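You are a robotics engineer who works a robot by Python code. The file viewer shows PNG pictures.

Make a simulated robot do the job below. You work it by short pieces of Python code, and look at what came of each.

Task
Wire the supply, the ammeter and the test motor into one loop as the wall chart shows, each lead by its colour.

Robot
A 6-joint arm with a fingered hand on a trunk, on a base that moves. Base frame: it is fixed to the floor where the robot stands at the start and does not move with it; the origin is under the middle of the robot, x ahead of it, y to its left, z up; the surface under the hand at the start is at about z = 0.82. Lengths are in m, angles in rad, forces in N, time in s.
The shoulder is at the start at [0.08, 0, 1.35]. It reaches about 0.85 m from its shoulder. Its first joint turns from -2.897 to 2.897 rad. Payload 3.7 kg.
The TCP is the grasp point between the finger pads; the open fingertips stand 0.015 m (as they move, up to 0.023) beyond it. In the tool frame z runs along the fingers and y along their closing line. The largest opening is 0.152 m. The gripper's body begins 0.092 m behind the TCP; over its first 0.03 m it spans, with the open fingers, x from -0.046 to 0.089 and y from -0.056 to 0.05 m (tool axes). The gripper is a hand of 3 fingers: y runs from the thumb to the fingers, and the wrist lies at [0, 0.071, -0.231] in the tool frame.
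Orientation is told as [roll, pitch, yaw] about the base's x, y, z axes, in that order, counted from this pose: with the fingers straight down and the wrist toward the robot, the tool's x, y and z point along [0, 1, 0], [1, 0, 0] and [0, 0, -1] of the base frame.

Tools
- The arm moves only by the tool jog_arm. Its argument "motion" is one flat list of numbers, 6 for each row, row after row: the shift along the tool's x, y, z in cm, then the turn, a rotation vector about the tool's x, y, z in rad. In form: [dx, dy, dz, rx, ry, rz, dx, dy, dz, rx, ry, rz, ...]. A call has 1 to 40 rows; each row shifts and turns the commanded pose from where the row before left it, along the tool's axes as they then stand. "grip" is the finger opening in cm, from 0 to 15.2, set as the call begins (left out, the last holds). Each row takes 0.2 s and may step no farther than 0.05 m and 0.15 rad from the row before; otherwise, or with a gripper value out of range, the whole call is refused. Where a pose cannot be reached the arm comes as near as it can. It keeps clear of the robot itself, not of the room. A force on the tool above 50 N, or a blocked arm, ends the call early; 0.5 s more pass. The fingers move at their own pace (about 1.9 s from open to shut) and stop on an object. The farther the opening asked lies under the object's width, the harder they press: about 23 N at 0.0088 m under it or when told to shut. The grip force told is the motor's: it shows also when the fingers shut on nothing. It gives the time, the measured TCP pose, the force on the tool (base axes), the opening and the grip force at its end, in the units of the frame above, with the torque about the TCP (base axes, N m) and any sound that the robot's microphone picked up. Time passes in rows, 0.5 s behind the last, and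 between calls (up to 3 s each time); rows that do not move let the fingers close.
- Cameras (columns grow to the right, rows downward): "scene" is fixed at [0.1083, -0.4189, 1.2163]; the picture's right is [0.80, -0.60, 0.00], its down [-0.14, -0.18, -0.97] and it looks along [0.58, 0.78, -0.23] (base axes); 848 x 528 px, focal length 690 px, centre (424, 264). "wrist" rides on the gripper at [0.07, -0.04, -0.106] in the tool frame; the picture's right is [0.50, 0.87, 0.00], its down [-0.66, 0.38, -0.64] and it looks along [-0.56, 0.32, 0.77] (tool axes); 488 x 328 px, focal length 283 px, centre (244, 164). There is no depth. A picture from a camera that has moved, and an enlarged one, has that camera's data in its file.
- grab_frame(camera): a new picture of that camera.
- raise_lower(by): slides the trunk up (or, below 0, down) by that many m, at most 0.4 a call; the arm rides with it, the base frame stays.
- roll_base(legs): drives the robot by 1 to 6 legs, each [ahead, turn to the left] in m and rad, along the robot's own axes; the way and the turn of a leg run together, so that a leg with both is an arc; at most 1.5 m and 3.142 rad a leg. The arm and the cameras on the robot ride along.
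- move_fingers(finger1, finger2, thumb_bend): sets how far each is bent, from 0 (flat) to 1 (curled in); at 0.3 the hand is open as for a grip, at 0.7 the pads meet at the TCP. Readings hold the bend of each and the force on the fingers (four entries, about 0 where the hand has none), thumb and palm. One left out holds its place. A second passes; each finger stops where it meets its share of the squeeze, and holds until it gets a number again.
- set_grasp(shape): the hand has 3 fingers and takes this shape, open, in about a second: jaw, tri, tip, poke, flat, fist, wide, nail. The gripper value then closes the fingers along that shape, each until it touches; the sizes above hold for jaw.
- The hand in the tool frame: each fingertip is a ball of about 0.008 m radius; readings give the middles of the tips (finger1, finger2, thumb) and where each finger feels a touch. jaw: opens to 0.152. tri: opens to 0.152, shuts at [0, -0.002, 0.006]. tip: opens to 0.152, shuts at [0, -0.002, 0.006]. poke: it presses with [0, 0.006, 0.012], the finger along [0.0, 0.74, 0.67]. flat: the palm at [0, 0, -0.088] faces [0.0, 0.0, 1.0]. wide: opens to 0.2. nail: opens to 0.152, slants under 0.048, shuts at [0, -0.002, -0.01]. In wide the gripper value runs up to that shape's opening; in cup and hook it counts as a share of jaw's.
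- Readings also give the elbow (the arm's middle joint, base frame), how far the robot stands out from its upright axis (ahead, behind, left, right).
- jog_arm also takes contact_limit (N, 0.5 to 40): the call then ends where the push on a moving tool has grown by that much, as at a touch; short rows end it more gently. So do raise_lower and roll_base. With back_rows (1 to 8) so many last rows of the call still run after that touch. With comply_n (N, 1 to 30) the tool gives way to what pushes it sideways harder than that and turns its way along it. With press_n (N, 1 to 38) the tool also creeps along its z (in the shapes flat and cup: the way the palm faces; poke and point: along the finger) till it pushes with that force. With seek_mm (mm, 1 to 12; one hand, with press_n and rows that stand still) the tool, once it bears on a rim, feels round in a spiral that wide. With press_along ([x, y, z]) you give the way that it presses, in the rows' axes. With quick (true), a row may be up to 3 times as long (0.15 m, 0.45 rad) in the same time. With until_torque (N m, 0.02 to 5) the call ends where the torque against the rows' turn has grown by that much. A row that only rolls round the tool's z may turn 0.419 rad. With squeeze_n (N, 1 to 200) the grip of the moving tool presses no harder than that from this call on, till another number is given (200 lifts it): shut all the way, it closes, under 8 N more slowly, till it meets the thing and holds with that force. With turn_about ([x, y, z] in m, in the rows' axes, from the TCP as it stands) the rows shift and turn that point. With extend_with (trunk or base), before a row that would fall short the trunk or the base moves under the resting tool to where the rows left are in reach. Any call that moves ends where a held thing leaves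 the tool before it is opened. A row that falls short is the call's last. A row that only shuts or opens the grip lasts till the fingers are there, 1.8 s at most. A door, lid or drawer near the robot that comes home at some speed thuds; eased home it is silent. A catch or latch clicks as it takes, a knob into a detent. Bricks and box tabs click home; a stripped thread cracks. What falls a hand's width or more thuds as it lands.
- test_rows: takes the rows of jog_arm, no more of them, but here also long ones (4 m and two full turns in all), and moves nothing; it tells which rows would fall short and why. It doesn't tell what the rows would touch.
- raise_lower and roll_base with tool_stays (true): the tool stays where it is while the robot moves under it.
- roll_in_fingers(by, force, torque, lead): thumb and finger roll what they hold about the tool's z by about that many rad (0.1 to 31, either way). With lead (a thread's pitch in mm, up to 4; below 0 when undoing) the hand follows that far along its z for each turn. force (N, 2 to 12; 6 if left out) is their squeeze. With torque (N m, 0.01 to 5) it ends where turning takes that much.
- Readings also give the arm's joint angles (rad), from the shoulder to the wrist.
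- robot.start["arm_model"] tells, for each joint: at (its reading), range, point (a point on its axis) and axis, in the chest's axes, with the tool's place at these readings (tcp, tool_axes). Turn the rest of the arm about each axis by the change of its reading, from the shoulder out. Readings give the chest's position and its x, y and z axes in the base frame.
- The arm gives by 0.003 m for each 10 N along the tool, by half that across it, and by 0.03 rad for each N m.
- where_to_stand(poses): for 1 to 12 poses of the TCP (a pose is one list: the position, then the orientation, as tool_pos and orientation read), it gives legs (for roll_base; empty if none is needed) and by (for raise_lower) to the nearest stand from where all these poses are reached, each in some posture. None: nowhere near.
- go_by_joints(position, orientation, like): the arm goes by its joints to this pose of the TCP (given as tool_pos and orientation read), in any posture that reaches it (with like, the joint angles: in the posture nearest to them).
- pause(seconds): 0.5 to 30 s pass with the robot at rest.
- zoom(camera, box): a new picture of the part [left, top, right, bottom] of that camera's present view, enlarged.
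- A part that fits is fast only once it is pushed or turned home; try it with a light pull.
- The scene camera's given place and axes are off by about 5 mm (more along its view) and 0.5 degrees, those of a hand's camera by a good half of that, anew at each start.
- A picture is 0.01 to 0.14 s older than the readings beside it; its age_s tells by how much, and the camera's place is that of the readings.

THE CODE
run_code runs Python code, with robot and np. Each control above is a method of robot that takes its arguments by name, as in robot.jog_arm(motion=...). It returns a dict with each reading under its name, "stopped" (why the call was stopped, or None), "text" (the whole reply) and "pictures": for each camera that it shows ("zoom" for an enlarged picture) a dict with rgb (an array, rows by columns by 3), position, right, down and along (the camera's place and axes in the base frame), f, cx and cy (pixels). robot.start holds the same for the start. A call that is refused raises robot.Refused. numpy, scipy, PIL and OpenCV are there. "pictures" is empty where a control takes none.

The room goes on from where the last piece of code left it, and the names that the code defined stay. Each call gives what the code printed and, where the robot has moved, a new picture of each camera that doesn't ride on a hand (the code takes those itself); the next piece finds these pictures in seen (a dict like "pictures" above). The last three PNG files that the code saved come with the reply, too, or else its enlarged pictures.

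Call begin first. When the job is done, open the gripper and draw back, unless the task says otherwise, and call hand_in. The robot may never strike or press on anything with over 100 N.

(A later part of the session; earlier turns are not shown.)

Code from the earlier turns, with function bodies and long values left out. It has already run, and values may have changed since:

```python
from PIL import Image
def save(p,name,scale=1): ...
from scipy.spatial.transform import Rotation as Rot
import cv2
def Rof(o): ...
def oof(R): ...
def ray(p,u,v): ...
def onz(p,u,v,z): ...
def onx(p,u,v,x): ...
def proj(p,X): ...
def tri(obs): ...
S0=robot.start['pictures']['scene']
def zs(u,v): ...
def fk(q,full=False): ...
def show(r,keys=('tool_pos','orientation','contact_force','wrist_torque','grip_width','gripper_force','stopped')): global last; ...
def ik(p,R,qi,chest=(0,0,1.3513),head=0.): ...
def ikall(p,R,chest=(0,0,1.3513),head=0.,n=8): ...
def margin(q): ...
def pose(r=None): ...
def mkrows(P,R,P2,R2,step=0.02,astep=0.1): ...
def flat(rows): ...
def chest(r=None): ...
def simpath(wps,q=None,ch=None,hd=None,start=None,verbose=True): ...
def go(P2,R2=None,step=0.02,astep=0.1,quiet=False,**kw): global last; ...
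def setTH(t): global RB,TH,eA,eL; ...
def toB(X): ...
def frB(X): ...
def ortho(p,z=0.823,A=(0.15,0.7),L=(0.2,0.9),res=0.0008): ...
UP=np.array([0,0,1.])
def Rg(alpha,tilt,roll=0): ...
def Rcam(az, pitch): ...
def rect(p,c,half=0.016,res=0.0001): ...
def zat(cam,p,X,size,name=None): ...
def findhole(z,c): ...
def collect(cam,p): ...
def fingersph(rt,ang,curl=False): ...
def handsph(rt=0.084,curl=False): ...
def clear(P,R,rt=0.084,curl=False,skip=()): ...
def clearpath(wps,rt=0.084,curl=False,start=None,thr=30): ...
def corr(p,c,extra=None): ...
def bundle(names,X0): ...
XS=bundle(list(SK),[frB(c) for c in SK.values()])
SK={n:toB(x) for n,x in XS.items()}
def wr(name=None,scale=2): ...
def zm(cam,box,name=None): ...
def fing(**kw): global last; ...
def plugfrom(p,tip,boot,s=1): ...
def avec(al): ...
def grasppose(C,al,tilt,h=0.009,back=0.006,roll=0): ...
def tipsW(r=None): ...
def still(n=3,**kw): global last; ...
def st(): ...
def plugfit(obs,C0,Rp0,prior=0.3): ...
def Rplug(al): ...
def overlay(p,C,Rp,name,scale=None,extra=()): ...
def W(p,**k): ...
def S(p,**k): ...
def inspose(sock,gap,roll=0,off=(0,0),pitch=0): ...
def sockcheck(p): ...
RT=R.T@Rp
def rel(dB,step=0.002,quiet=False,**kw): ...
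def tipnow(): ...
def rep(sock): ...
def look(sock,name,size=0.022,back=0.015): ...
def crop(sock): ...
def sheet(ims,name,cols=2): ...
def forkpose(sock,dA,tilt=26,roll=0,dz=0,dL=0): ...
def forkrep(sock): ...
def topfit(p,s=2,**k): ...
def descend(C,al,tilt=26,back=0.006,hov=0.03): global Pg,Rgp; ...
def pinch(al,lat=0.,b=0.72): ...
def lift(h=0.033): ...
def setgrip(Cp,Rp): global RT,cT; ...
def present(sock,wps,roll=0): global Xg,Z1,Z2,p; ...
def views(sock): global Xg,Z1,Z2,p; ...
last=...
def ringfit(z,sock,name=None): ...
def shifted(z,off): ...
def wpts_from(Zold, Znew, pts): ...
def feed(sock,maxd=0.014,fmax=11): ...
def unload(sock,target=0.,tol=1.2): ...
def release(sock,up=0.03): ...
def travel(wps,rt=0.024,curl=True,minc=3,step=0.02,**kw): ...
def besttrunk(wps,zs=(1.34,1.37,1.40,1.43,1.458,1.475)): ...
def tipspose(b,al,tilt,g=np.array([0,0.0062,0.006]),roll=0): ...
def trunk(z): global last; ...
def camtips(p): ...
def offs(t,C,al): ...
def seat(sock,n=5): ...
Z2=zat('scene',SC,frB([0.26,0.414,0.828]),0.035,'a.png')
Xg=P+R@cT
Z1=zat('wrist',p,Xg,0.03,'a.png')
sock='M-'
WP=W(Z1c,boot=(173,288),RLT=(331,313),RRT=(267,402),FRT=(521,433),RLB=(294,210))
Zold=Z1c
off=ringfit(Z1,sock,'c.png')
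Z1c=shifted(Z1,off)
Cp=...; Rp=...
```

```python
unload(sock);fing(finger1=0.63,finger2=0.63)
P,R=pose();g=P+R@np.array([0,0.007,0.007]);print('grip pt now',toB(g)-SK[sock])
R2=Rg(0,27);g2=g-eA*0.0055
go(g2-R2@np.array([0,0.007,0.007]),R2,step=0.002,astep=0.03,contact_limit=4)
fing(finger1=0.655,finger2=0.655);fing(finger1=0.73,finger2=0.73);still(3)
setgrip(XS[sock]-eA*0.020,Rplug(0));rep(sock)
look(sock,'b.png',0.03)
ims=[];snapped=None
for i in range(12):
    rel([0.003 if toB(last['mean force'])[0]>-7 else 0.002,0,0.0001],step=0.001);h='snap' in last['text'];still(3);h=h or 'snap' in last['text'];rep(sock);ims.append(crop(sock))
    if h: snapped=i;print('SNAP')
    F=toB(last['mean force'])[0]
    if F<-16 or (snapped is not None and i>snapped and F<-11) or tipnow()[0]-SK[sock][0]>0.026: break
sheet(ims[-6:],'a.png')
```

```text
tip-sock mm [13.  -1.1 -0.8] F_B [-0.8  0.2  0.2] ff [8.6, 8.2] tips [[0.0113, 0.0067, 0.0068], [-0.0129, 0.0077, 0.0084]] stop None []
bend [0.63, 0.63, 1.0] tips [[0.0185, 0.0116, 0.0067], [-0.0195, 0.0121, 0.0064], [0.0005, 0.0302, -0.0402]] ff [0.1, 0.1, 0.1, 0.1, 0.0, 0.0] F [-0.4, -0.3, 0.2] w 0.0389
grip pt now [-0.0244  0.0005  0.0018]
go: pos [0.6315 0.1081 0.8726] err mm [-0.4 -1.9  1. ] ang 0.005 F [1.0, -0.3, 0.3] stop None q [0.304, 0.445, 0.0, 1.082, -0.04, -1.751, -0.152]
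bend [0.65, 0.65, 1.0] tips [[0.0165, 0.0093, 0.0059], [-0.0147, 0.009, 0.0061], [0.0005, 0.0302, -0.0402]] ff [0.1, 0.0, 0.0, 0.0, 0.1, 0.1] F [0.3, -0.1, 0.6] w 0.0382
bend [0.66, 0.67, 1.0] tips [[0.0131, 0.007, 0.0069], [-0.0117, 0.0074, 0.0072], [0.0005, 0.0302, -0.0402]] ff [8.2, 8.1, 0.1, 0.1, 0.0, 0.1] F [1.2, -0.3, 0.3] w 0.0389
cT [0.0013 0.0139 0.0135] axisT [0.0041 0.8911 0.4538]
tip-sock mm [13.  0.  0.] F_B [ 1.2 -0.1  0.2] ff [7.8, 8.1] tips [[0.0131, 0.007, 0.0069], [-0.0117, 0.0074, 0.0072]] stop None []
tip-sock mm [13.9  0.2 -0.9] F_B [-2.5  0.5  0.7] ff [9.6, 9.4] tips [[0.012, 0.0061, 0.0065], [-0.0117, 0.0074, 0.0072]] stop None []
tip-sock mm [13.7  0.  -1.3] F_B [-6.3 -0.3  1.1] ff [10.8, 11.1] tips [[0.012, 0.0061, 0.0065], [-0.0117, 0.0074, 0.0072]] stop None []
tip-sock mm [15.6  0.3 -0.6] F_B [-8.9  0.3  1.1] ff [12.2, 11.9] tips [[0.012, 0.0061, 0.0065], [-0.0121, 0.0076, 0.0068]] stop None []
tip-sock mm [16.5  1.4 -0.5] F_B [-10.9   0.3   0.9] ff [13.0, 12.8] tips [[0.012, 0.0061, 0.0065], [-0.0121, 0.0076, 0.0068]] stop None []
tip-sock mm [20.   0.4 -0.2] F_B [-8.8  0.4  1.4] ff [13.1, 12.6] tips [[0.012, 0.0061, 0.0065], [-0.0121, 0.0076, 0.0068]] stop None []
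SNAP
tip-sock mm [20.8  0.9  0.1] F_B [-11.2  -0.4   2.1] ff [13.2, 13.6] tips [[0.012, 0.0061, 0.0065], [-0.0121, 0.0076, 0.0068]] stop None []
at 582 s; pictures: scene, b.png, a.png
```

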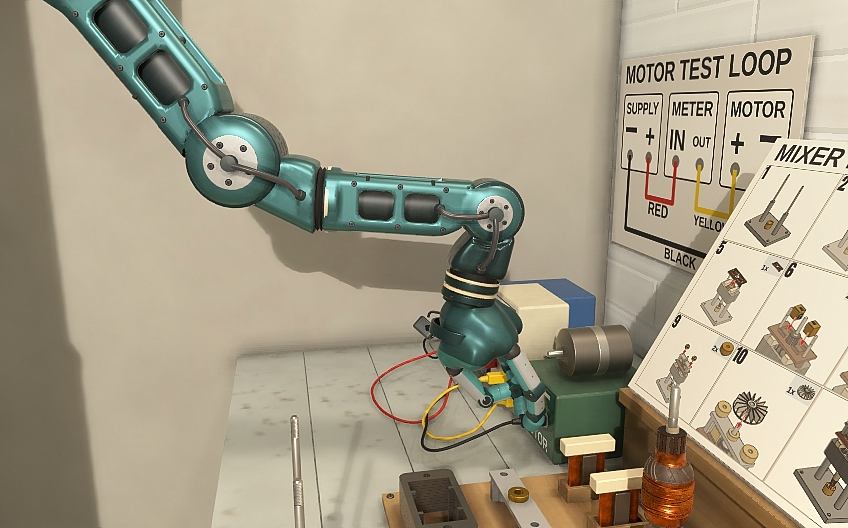

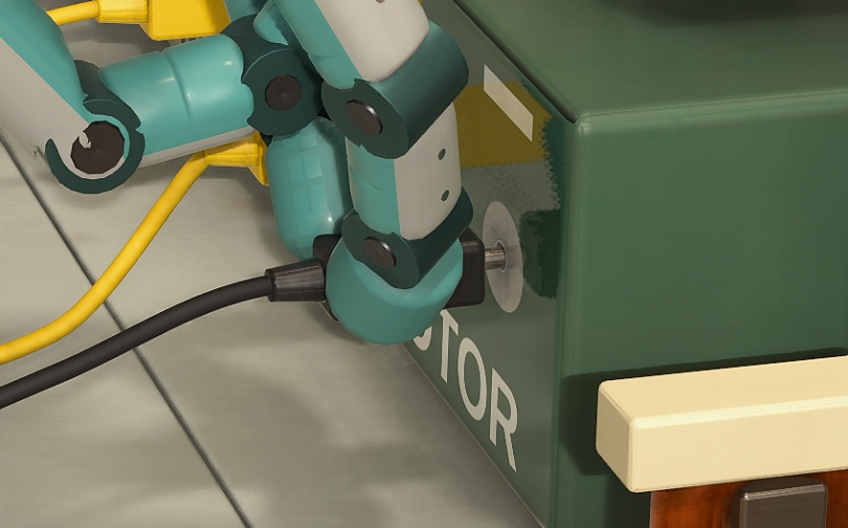

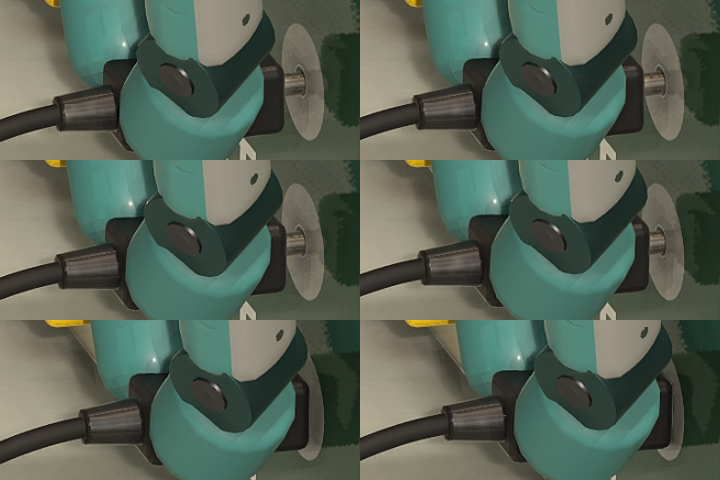

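```python
unload(sock);i0=crop(sock);unload(sock,3.0,0.8);i1=crop(sock);unload(sock);release(sock,0.035);i2=crop(sock)
sock='OUT';j0=None
R2=Rg(0,27);Gp=np.array([0,0.007,0.007])
hov=(XS[sock]-eA*0.032+UP*0.035-R2@Gp,R2)
ims=[i0,i1,i2]
if travel([(pose()[0]-eA*0.012,R2),(hov[0]-eA*0.012,R2),hov],0.024,step=0.01,contact_limit=4):
    ims.append(crop(sock))
    r=go(XS[sock]-eA*0.0235+UP*0.0005-R2@Gp,R2,step=0.003,contact_limit=3)
    if not r['stopped']:
        p=wr();Z1=zat('wrist',p,XS[sock]-eA*0.02,0.03,'b.png');offs(camtips(p),XS[sock]-eA*0.015,0);offs(tipsW(),XS[sock]-eA*0.015,0)
sheet(ims,'a.png')
```

```text
tip-sock mm [19.8  1.2  0.7] F_B [-1.2  0.4  1.6] ff [10.1, 10.0] tips [[0.012, 0.0061, 0.0065], [-0.0119, 0.0069, 0.0069]] stop None []
tip-sock mm [17.9  2.6  0.1] F_B [ 2.6 -0.4  0.6] ff [8.2, 8.7] tips [[0.012, 0.0061, 0.0065], [-0.0119, 0.0069, 0.0069]] stop None []
tip-sock mm [18.1  2.5  0. ] F_B [0.8 0.1 0.6] ff [8.8, 8.8] tips [[0.012, 0.0061, 0.0065], [-0.0119, 0.0069, 0.0069]] stop None []
bend [0.62, 0.62, 1.0] tips [[0.0206, 0.0122, 0.0061], [-0.0217, 0.0122, 0.0071], [0.0002, 0.0292, -0.0404]] ff [0.1, 0.0, 0.0, 0.1, 0.0, 0.0] F [0.0, -0.7, 0.4] w 0.0394
  q [ 0.31  0.36  0.    1.35 -0.04 -1.93 -0.17] err 0.0 margin 0.08 jump 0.05
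  q [ 0.    0.38  0.    1.31  0.03 -1.91  0.16] err 0.0 margin 0.07 jump 0.08
  q [ 0.01  0.42  0.    1.25  0.03 -1.89  0.15] err 0.0 margin 0.07 jump 0.08
  clear {'meter': (18, 'f1_5'), 'mbox': (26, 'f1_6')}
go: pos [0.6112 0.1195 0.9068] err mm [-1.5  1.2  0.5] ang 0.005 F [0.6, 0.4, 0.1] stop None q [0.316, 0.356, 0.0, 1.358, -0.037, -1.937, -0.173]
go: pos [0.6749 0.234  0.9057] err mm [1.2 1.  0.7] ang 0.006 F [0.2, 0.6, 1.3] stop None q [0.003, 0.38, 0.0, 1.312, 0.03, -1.918, 0.152]
go: pos [0.6829 0.2253 0.9035] err mm [-1.7 -2.6 -1.5] ang 0.01 F [0.8, 0.1, 0.0] stop None q [0.016, 0.424, 0.0, 1.237, 0.038, -1.892, 0.138]
go: pos [0.6938 0.2246 0.8723] err mm [1.5 0.3 1.8] ang 0.004 F [-0.5, 0.3, 0.7] stop None q [0.009, 0.464, 0.0, 1.045, 0.031, -1.731, 0.14]
along [-5.2 -4.6] lateral [ 21.  -21.3] z [0.8721 0.8712]
along [-3.  -2.5] lateral [ 21.5 -20.8] z [0.8725 0.8716]
at 602 s; pictures: scene, b.png, a.png
```

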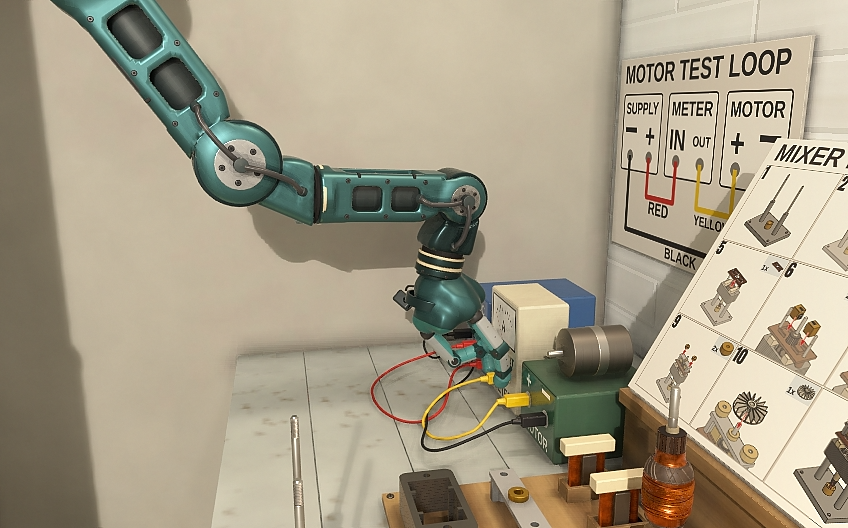

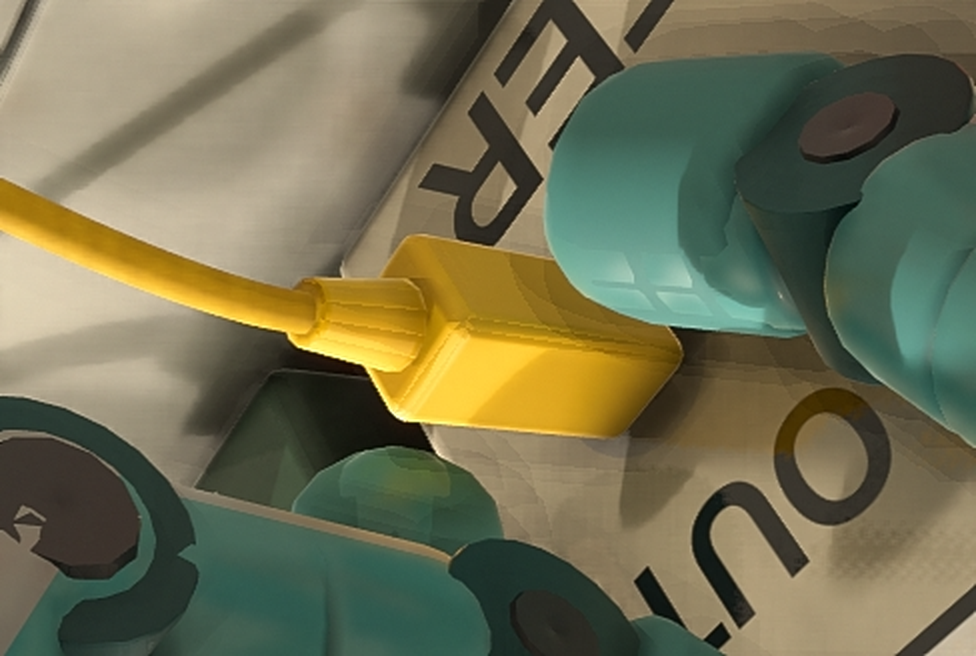

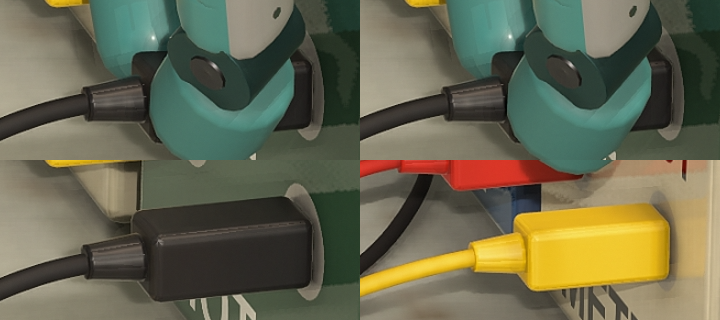

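```python
rel([0,0.0005,-0.002])
fing(finger1=0.655,finger2=0.655);fing(finger1=0.73,finger2=0.73);still(3)
setgrip(XS[sock]-eA*0.015,Rplug(0))
i0=crop(sock);unload(sock,3.0,0.8);i1=crop(sock);unload(sock,-4.0,1.0);unload(sock);release(sock,0.035)
sheet([i0,i1,crop(sock)],'a.png')
travel([(frB([0.46,0.51,0.915]),Rg(0,34)),(frB([0.42,0.52,0.94]),Rg(0,42))],0.024)
```

```text
bend [0.65, 0.65, 1.0] tips [[0.0159, 0.0087, 0.0062], [-0.0156, 0.0097, 0.0066], [-0.0006, 0.0287, -0.0398]] ff [0.0, 0.0, 0.0, 0.0, 0.1, 0.0] F [-0.1, 0.0, -0.1] w 0.0378
bend [0.67, 0.66, 1.0] tips [[0.0125, 0.0065, 0.0067], [-0.0136, 0.0067, 0.0073], [-0.0006, 0.0287, -0.0398]] ff [7.6, 7.9, 0.1, 0.0, 0.0, 0.0] F [0.3, -0.8, 1.6] w 0.0383
cT [-0.001   0.0138  0.0116] axisT [-0.001   0.8884  0.4591]
tip-sock mm [17.4  0.1 -1.4] F_B [ 2.4 -0.5  2.3] ff [7.1, 7.5] tips [[0.0125, 0.0065, 0.0067], [-0.0136, 0.0067, 0.0073]] stop None []
tip-sock mm [18.8 -0.5 -1.7] F_B [-4.9  0.1  2.9] ff [9.4, 9.5] tips [[0.0125, 0.0065, 0.0067], [-0.0119, 0.0076, 0.0066]] stop None []
tip-sock mm [18.2 -0.5 -1.5] F_B [-0.6  0.1  2.7] ff [8.7, 8.6] tips [[0.0125, 0.0065, 0.0067], [-0.0119, 0.0076, 0.0066]] stop None []
bend [0.62, 0.62, 1.0] tips [[0.0204, 0.0118, 0.0059], [-0.0217, 0.0122, 0.0069], [0.0004, 0.0302, -0.0398]] ff [0.0, 0.1, 0.0, 0.1, 0.0, 0.0] F [0.3, -0.6, 0.3] w 0.0383
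  q [-0.07  0.15  0.    1.67  0.02 -1.92  0.23] err 0.0 margin 0.09 jump 0.21
  q [-0.16 -0.04  0.    1.94 -0.01 -1.87  0.31] err 0.0 margin 0.09 jump 0.21
  clear {'meter': (25, 'f2_5')}
go: pos [0.6326 0.268  0.9149] err mm [ 0.3 -0.  -0.1] ang 0.008 F [0.2, -0.5, -0.3] stop None q [-0.077, 0.145, 0.0, 1.669, 0.019, -1.915, 0.239]
go: pos [0.5993 0.2932 0.9415] err mm [-1.  -0.8  1.5] ang 0.005 F [-0.2, 0.6, -0.2] stop None q [-0.159, -0.044, 0.0, 1.948, -0.007, -1.871, 0.305]
at 618 s; pictures: scene, a.png
```

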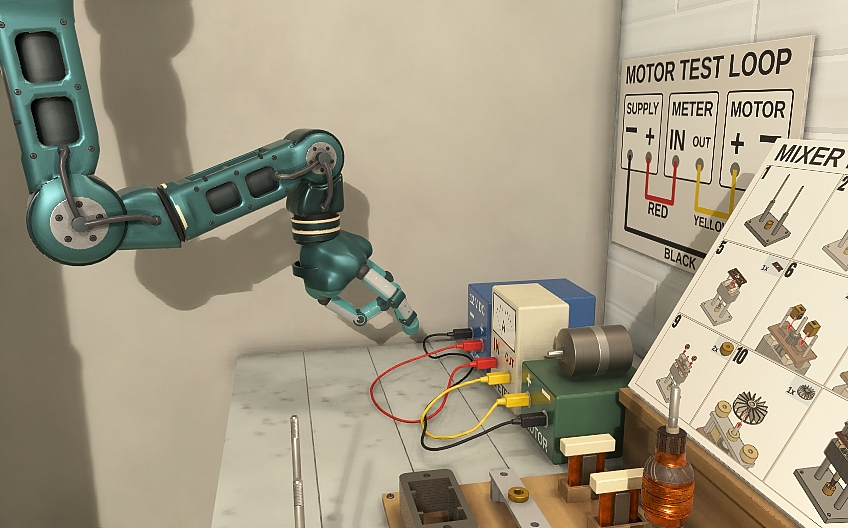

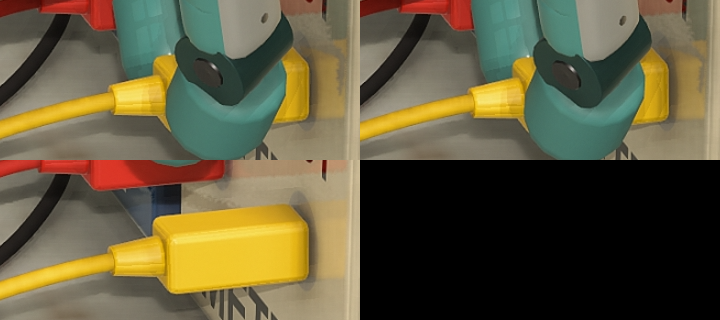

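```python
last=robot.raise_lower(by=0.025)
travel([(frB([0.42,0.53,0.985]),Rg(0,48))],0.024)
last=robot.set_grasp(shape='jaw');still(10,grip=15.2);show(last)
if travel([(frB([0.41,0.53,0.985]),Rot.from_rotvec(-eL*np.radians(48)).as_matrix()@Rg(45,0))],0.084,curl=False):
    p=wr();im=Image.fromarray(p['rgb'].astype('uint8')).rotate(180).resize((976,656),Image.LANCZOS);im.save('a.png')
last=robot.pause(seconds=3)
zm('scene',[360,270,660,470],'b.png')
Sn=robot.grab_frame(camera='scene')['pictures']['scene']
d=np.abs(cv2.GaussianBlur(Sn['rgb'].astype('float32'),(0,0),1)-cv2.GaussianBlur(S0['rgb'].astype('float32'),(0,0),1)).max(2)
Image.fromarray(np.clip(d*4,0,255).astype('uint8')).save('c.png')
```

```text
q [-0.23 -0.09  0.    2.02 -0.05 -1.81  0.36] err 0.0 margin 0.2 jump 0.07
  clear {}
go: pos [0.6037 0.3031 0.9866] err mm [-0.8  0.1  1.6] ang 0.007 F [0.2, 0.2, -0.7] stop None q [-0.225, -0.091, 0.0, 2.033, -0.052, -1.805, 0.361]
{'tool_pos': [0.604, 0.3029, 0.9861], 'orientation': [0.0, -0.843, -0.434], 'contact_force': [-0.1, 0.0, -0.3], 'wrist_torque': [0.02, 0.01, 0.02], 'grip_width': 0.152, 'gripper_force': 0.1, 'stopped': None}
  q [-0.44 -0.09  0.    1.96 -0.58 -1.86 -0.17] err 0.0 margin 0.14 jump 0.09
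  clear {}
go: pos [0.5956 0.3079 0.9852] err mm [0.1 0.6 0.2] ang 0.005 F [0.0, 0.0, 0.8] stop None q [-0.435, -0.086, 0.0, 1.965, -0.579, -1.866, -0.173]
at 628 s; pictures: scene, a.png, b.png, c.png
```

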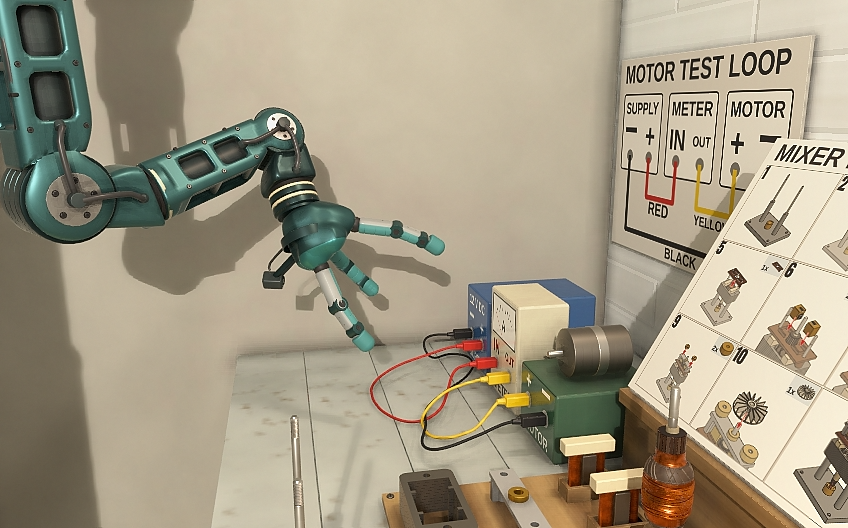

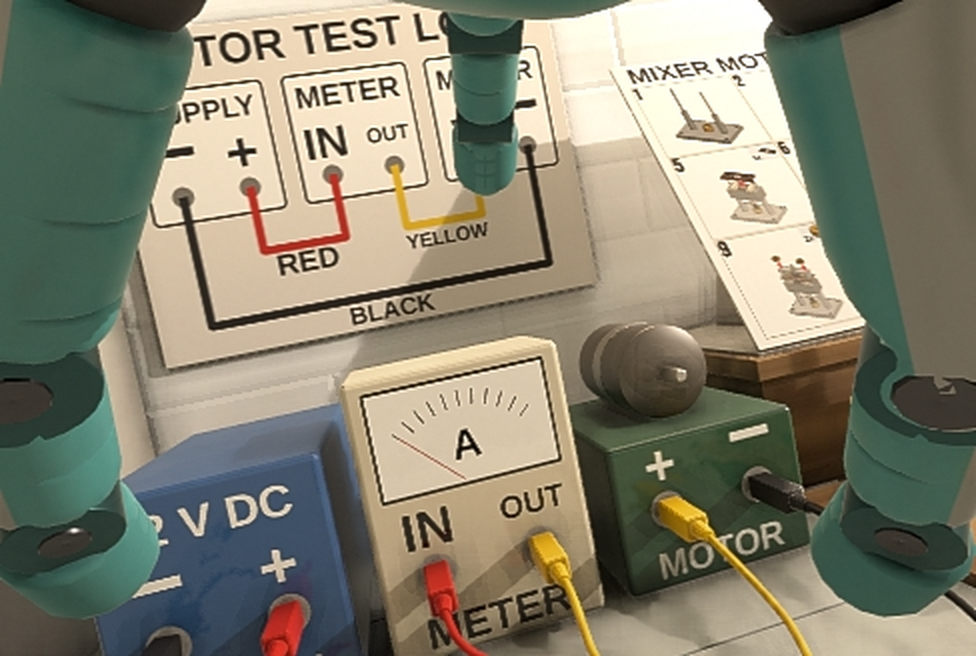

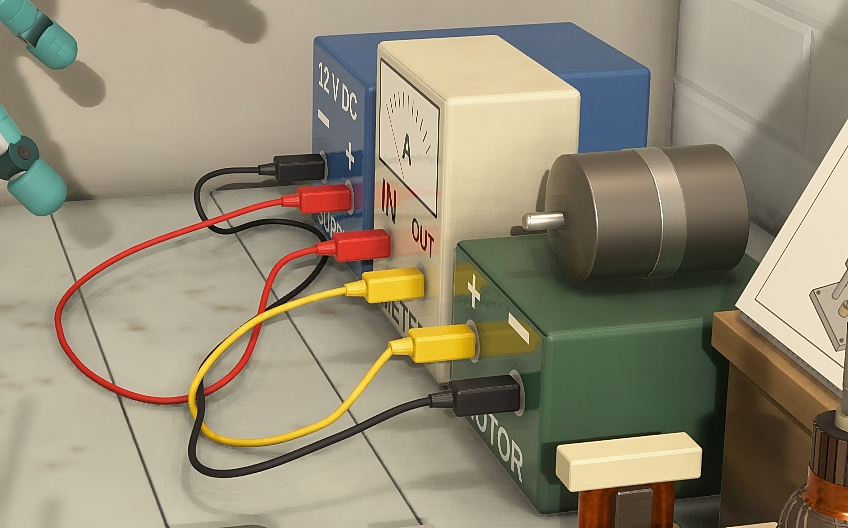

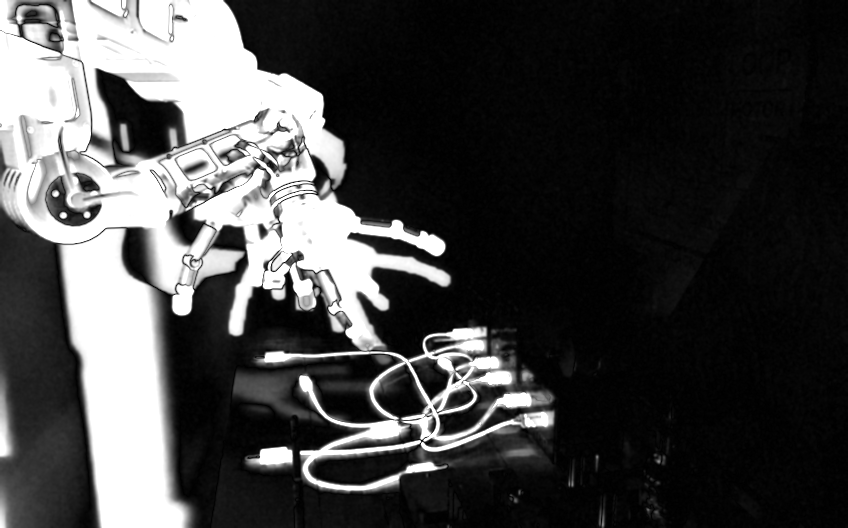

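```python
R=Rot.from_rotvec(-eL*np.radians(10)).as_matrix()@pose()[1]
travel([(frB([0.37,0.53,1.02]),R)],0.084,curl=False)
show(robot.pause(seconds=2))
sheet([crop(s_) for s_ in ['S-','S+','IN','OUT','M+','M-']],'a.png')
```

```text
q [-0.63 -0.24  0.    2.14 -0.69 -1.86  0.03] err 0.0 margin 0.15 jump 0.1
  clear {}
go: pos [0.5601 0.3241 1.02  ] err mm [ 0.9 -0.1  0. ] ang 0.008 F [0.2, 0.7, 0.9] stop None q [-0.625, -0.243, 0.0, 2.14, -0.691, -1.864, 0.024]
{'tool_pos': [0.5603, 0.3243, 1.0198], 'orientation': [-0.843, -0.635, 0.639], 'contact_force': [0.1, -0.1, -0.1], 'wrist_torque': [0.03, 0.03, 0.0], 'grip_width': 0.152, 'gripper_force': 0.1, 'stopped': None}
at 631 s; pictures: scene, a.png
```

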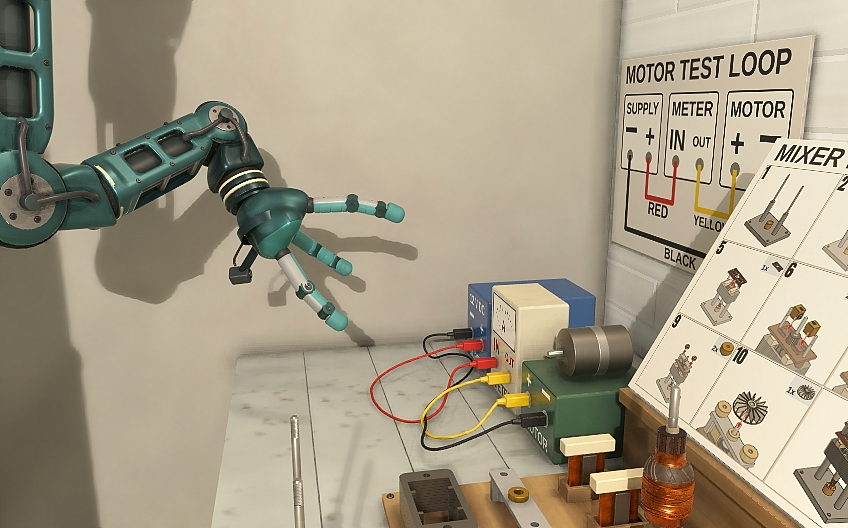

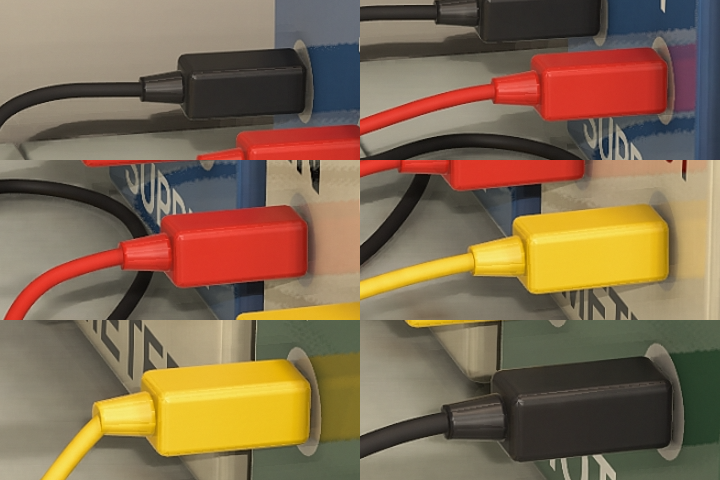

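Request:
hand_in()

```text
Handed in.
```

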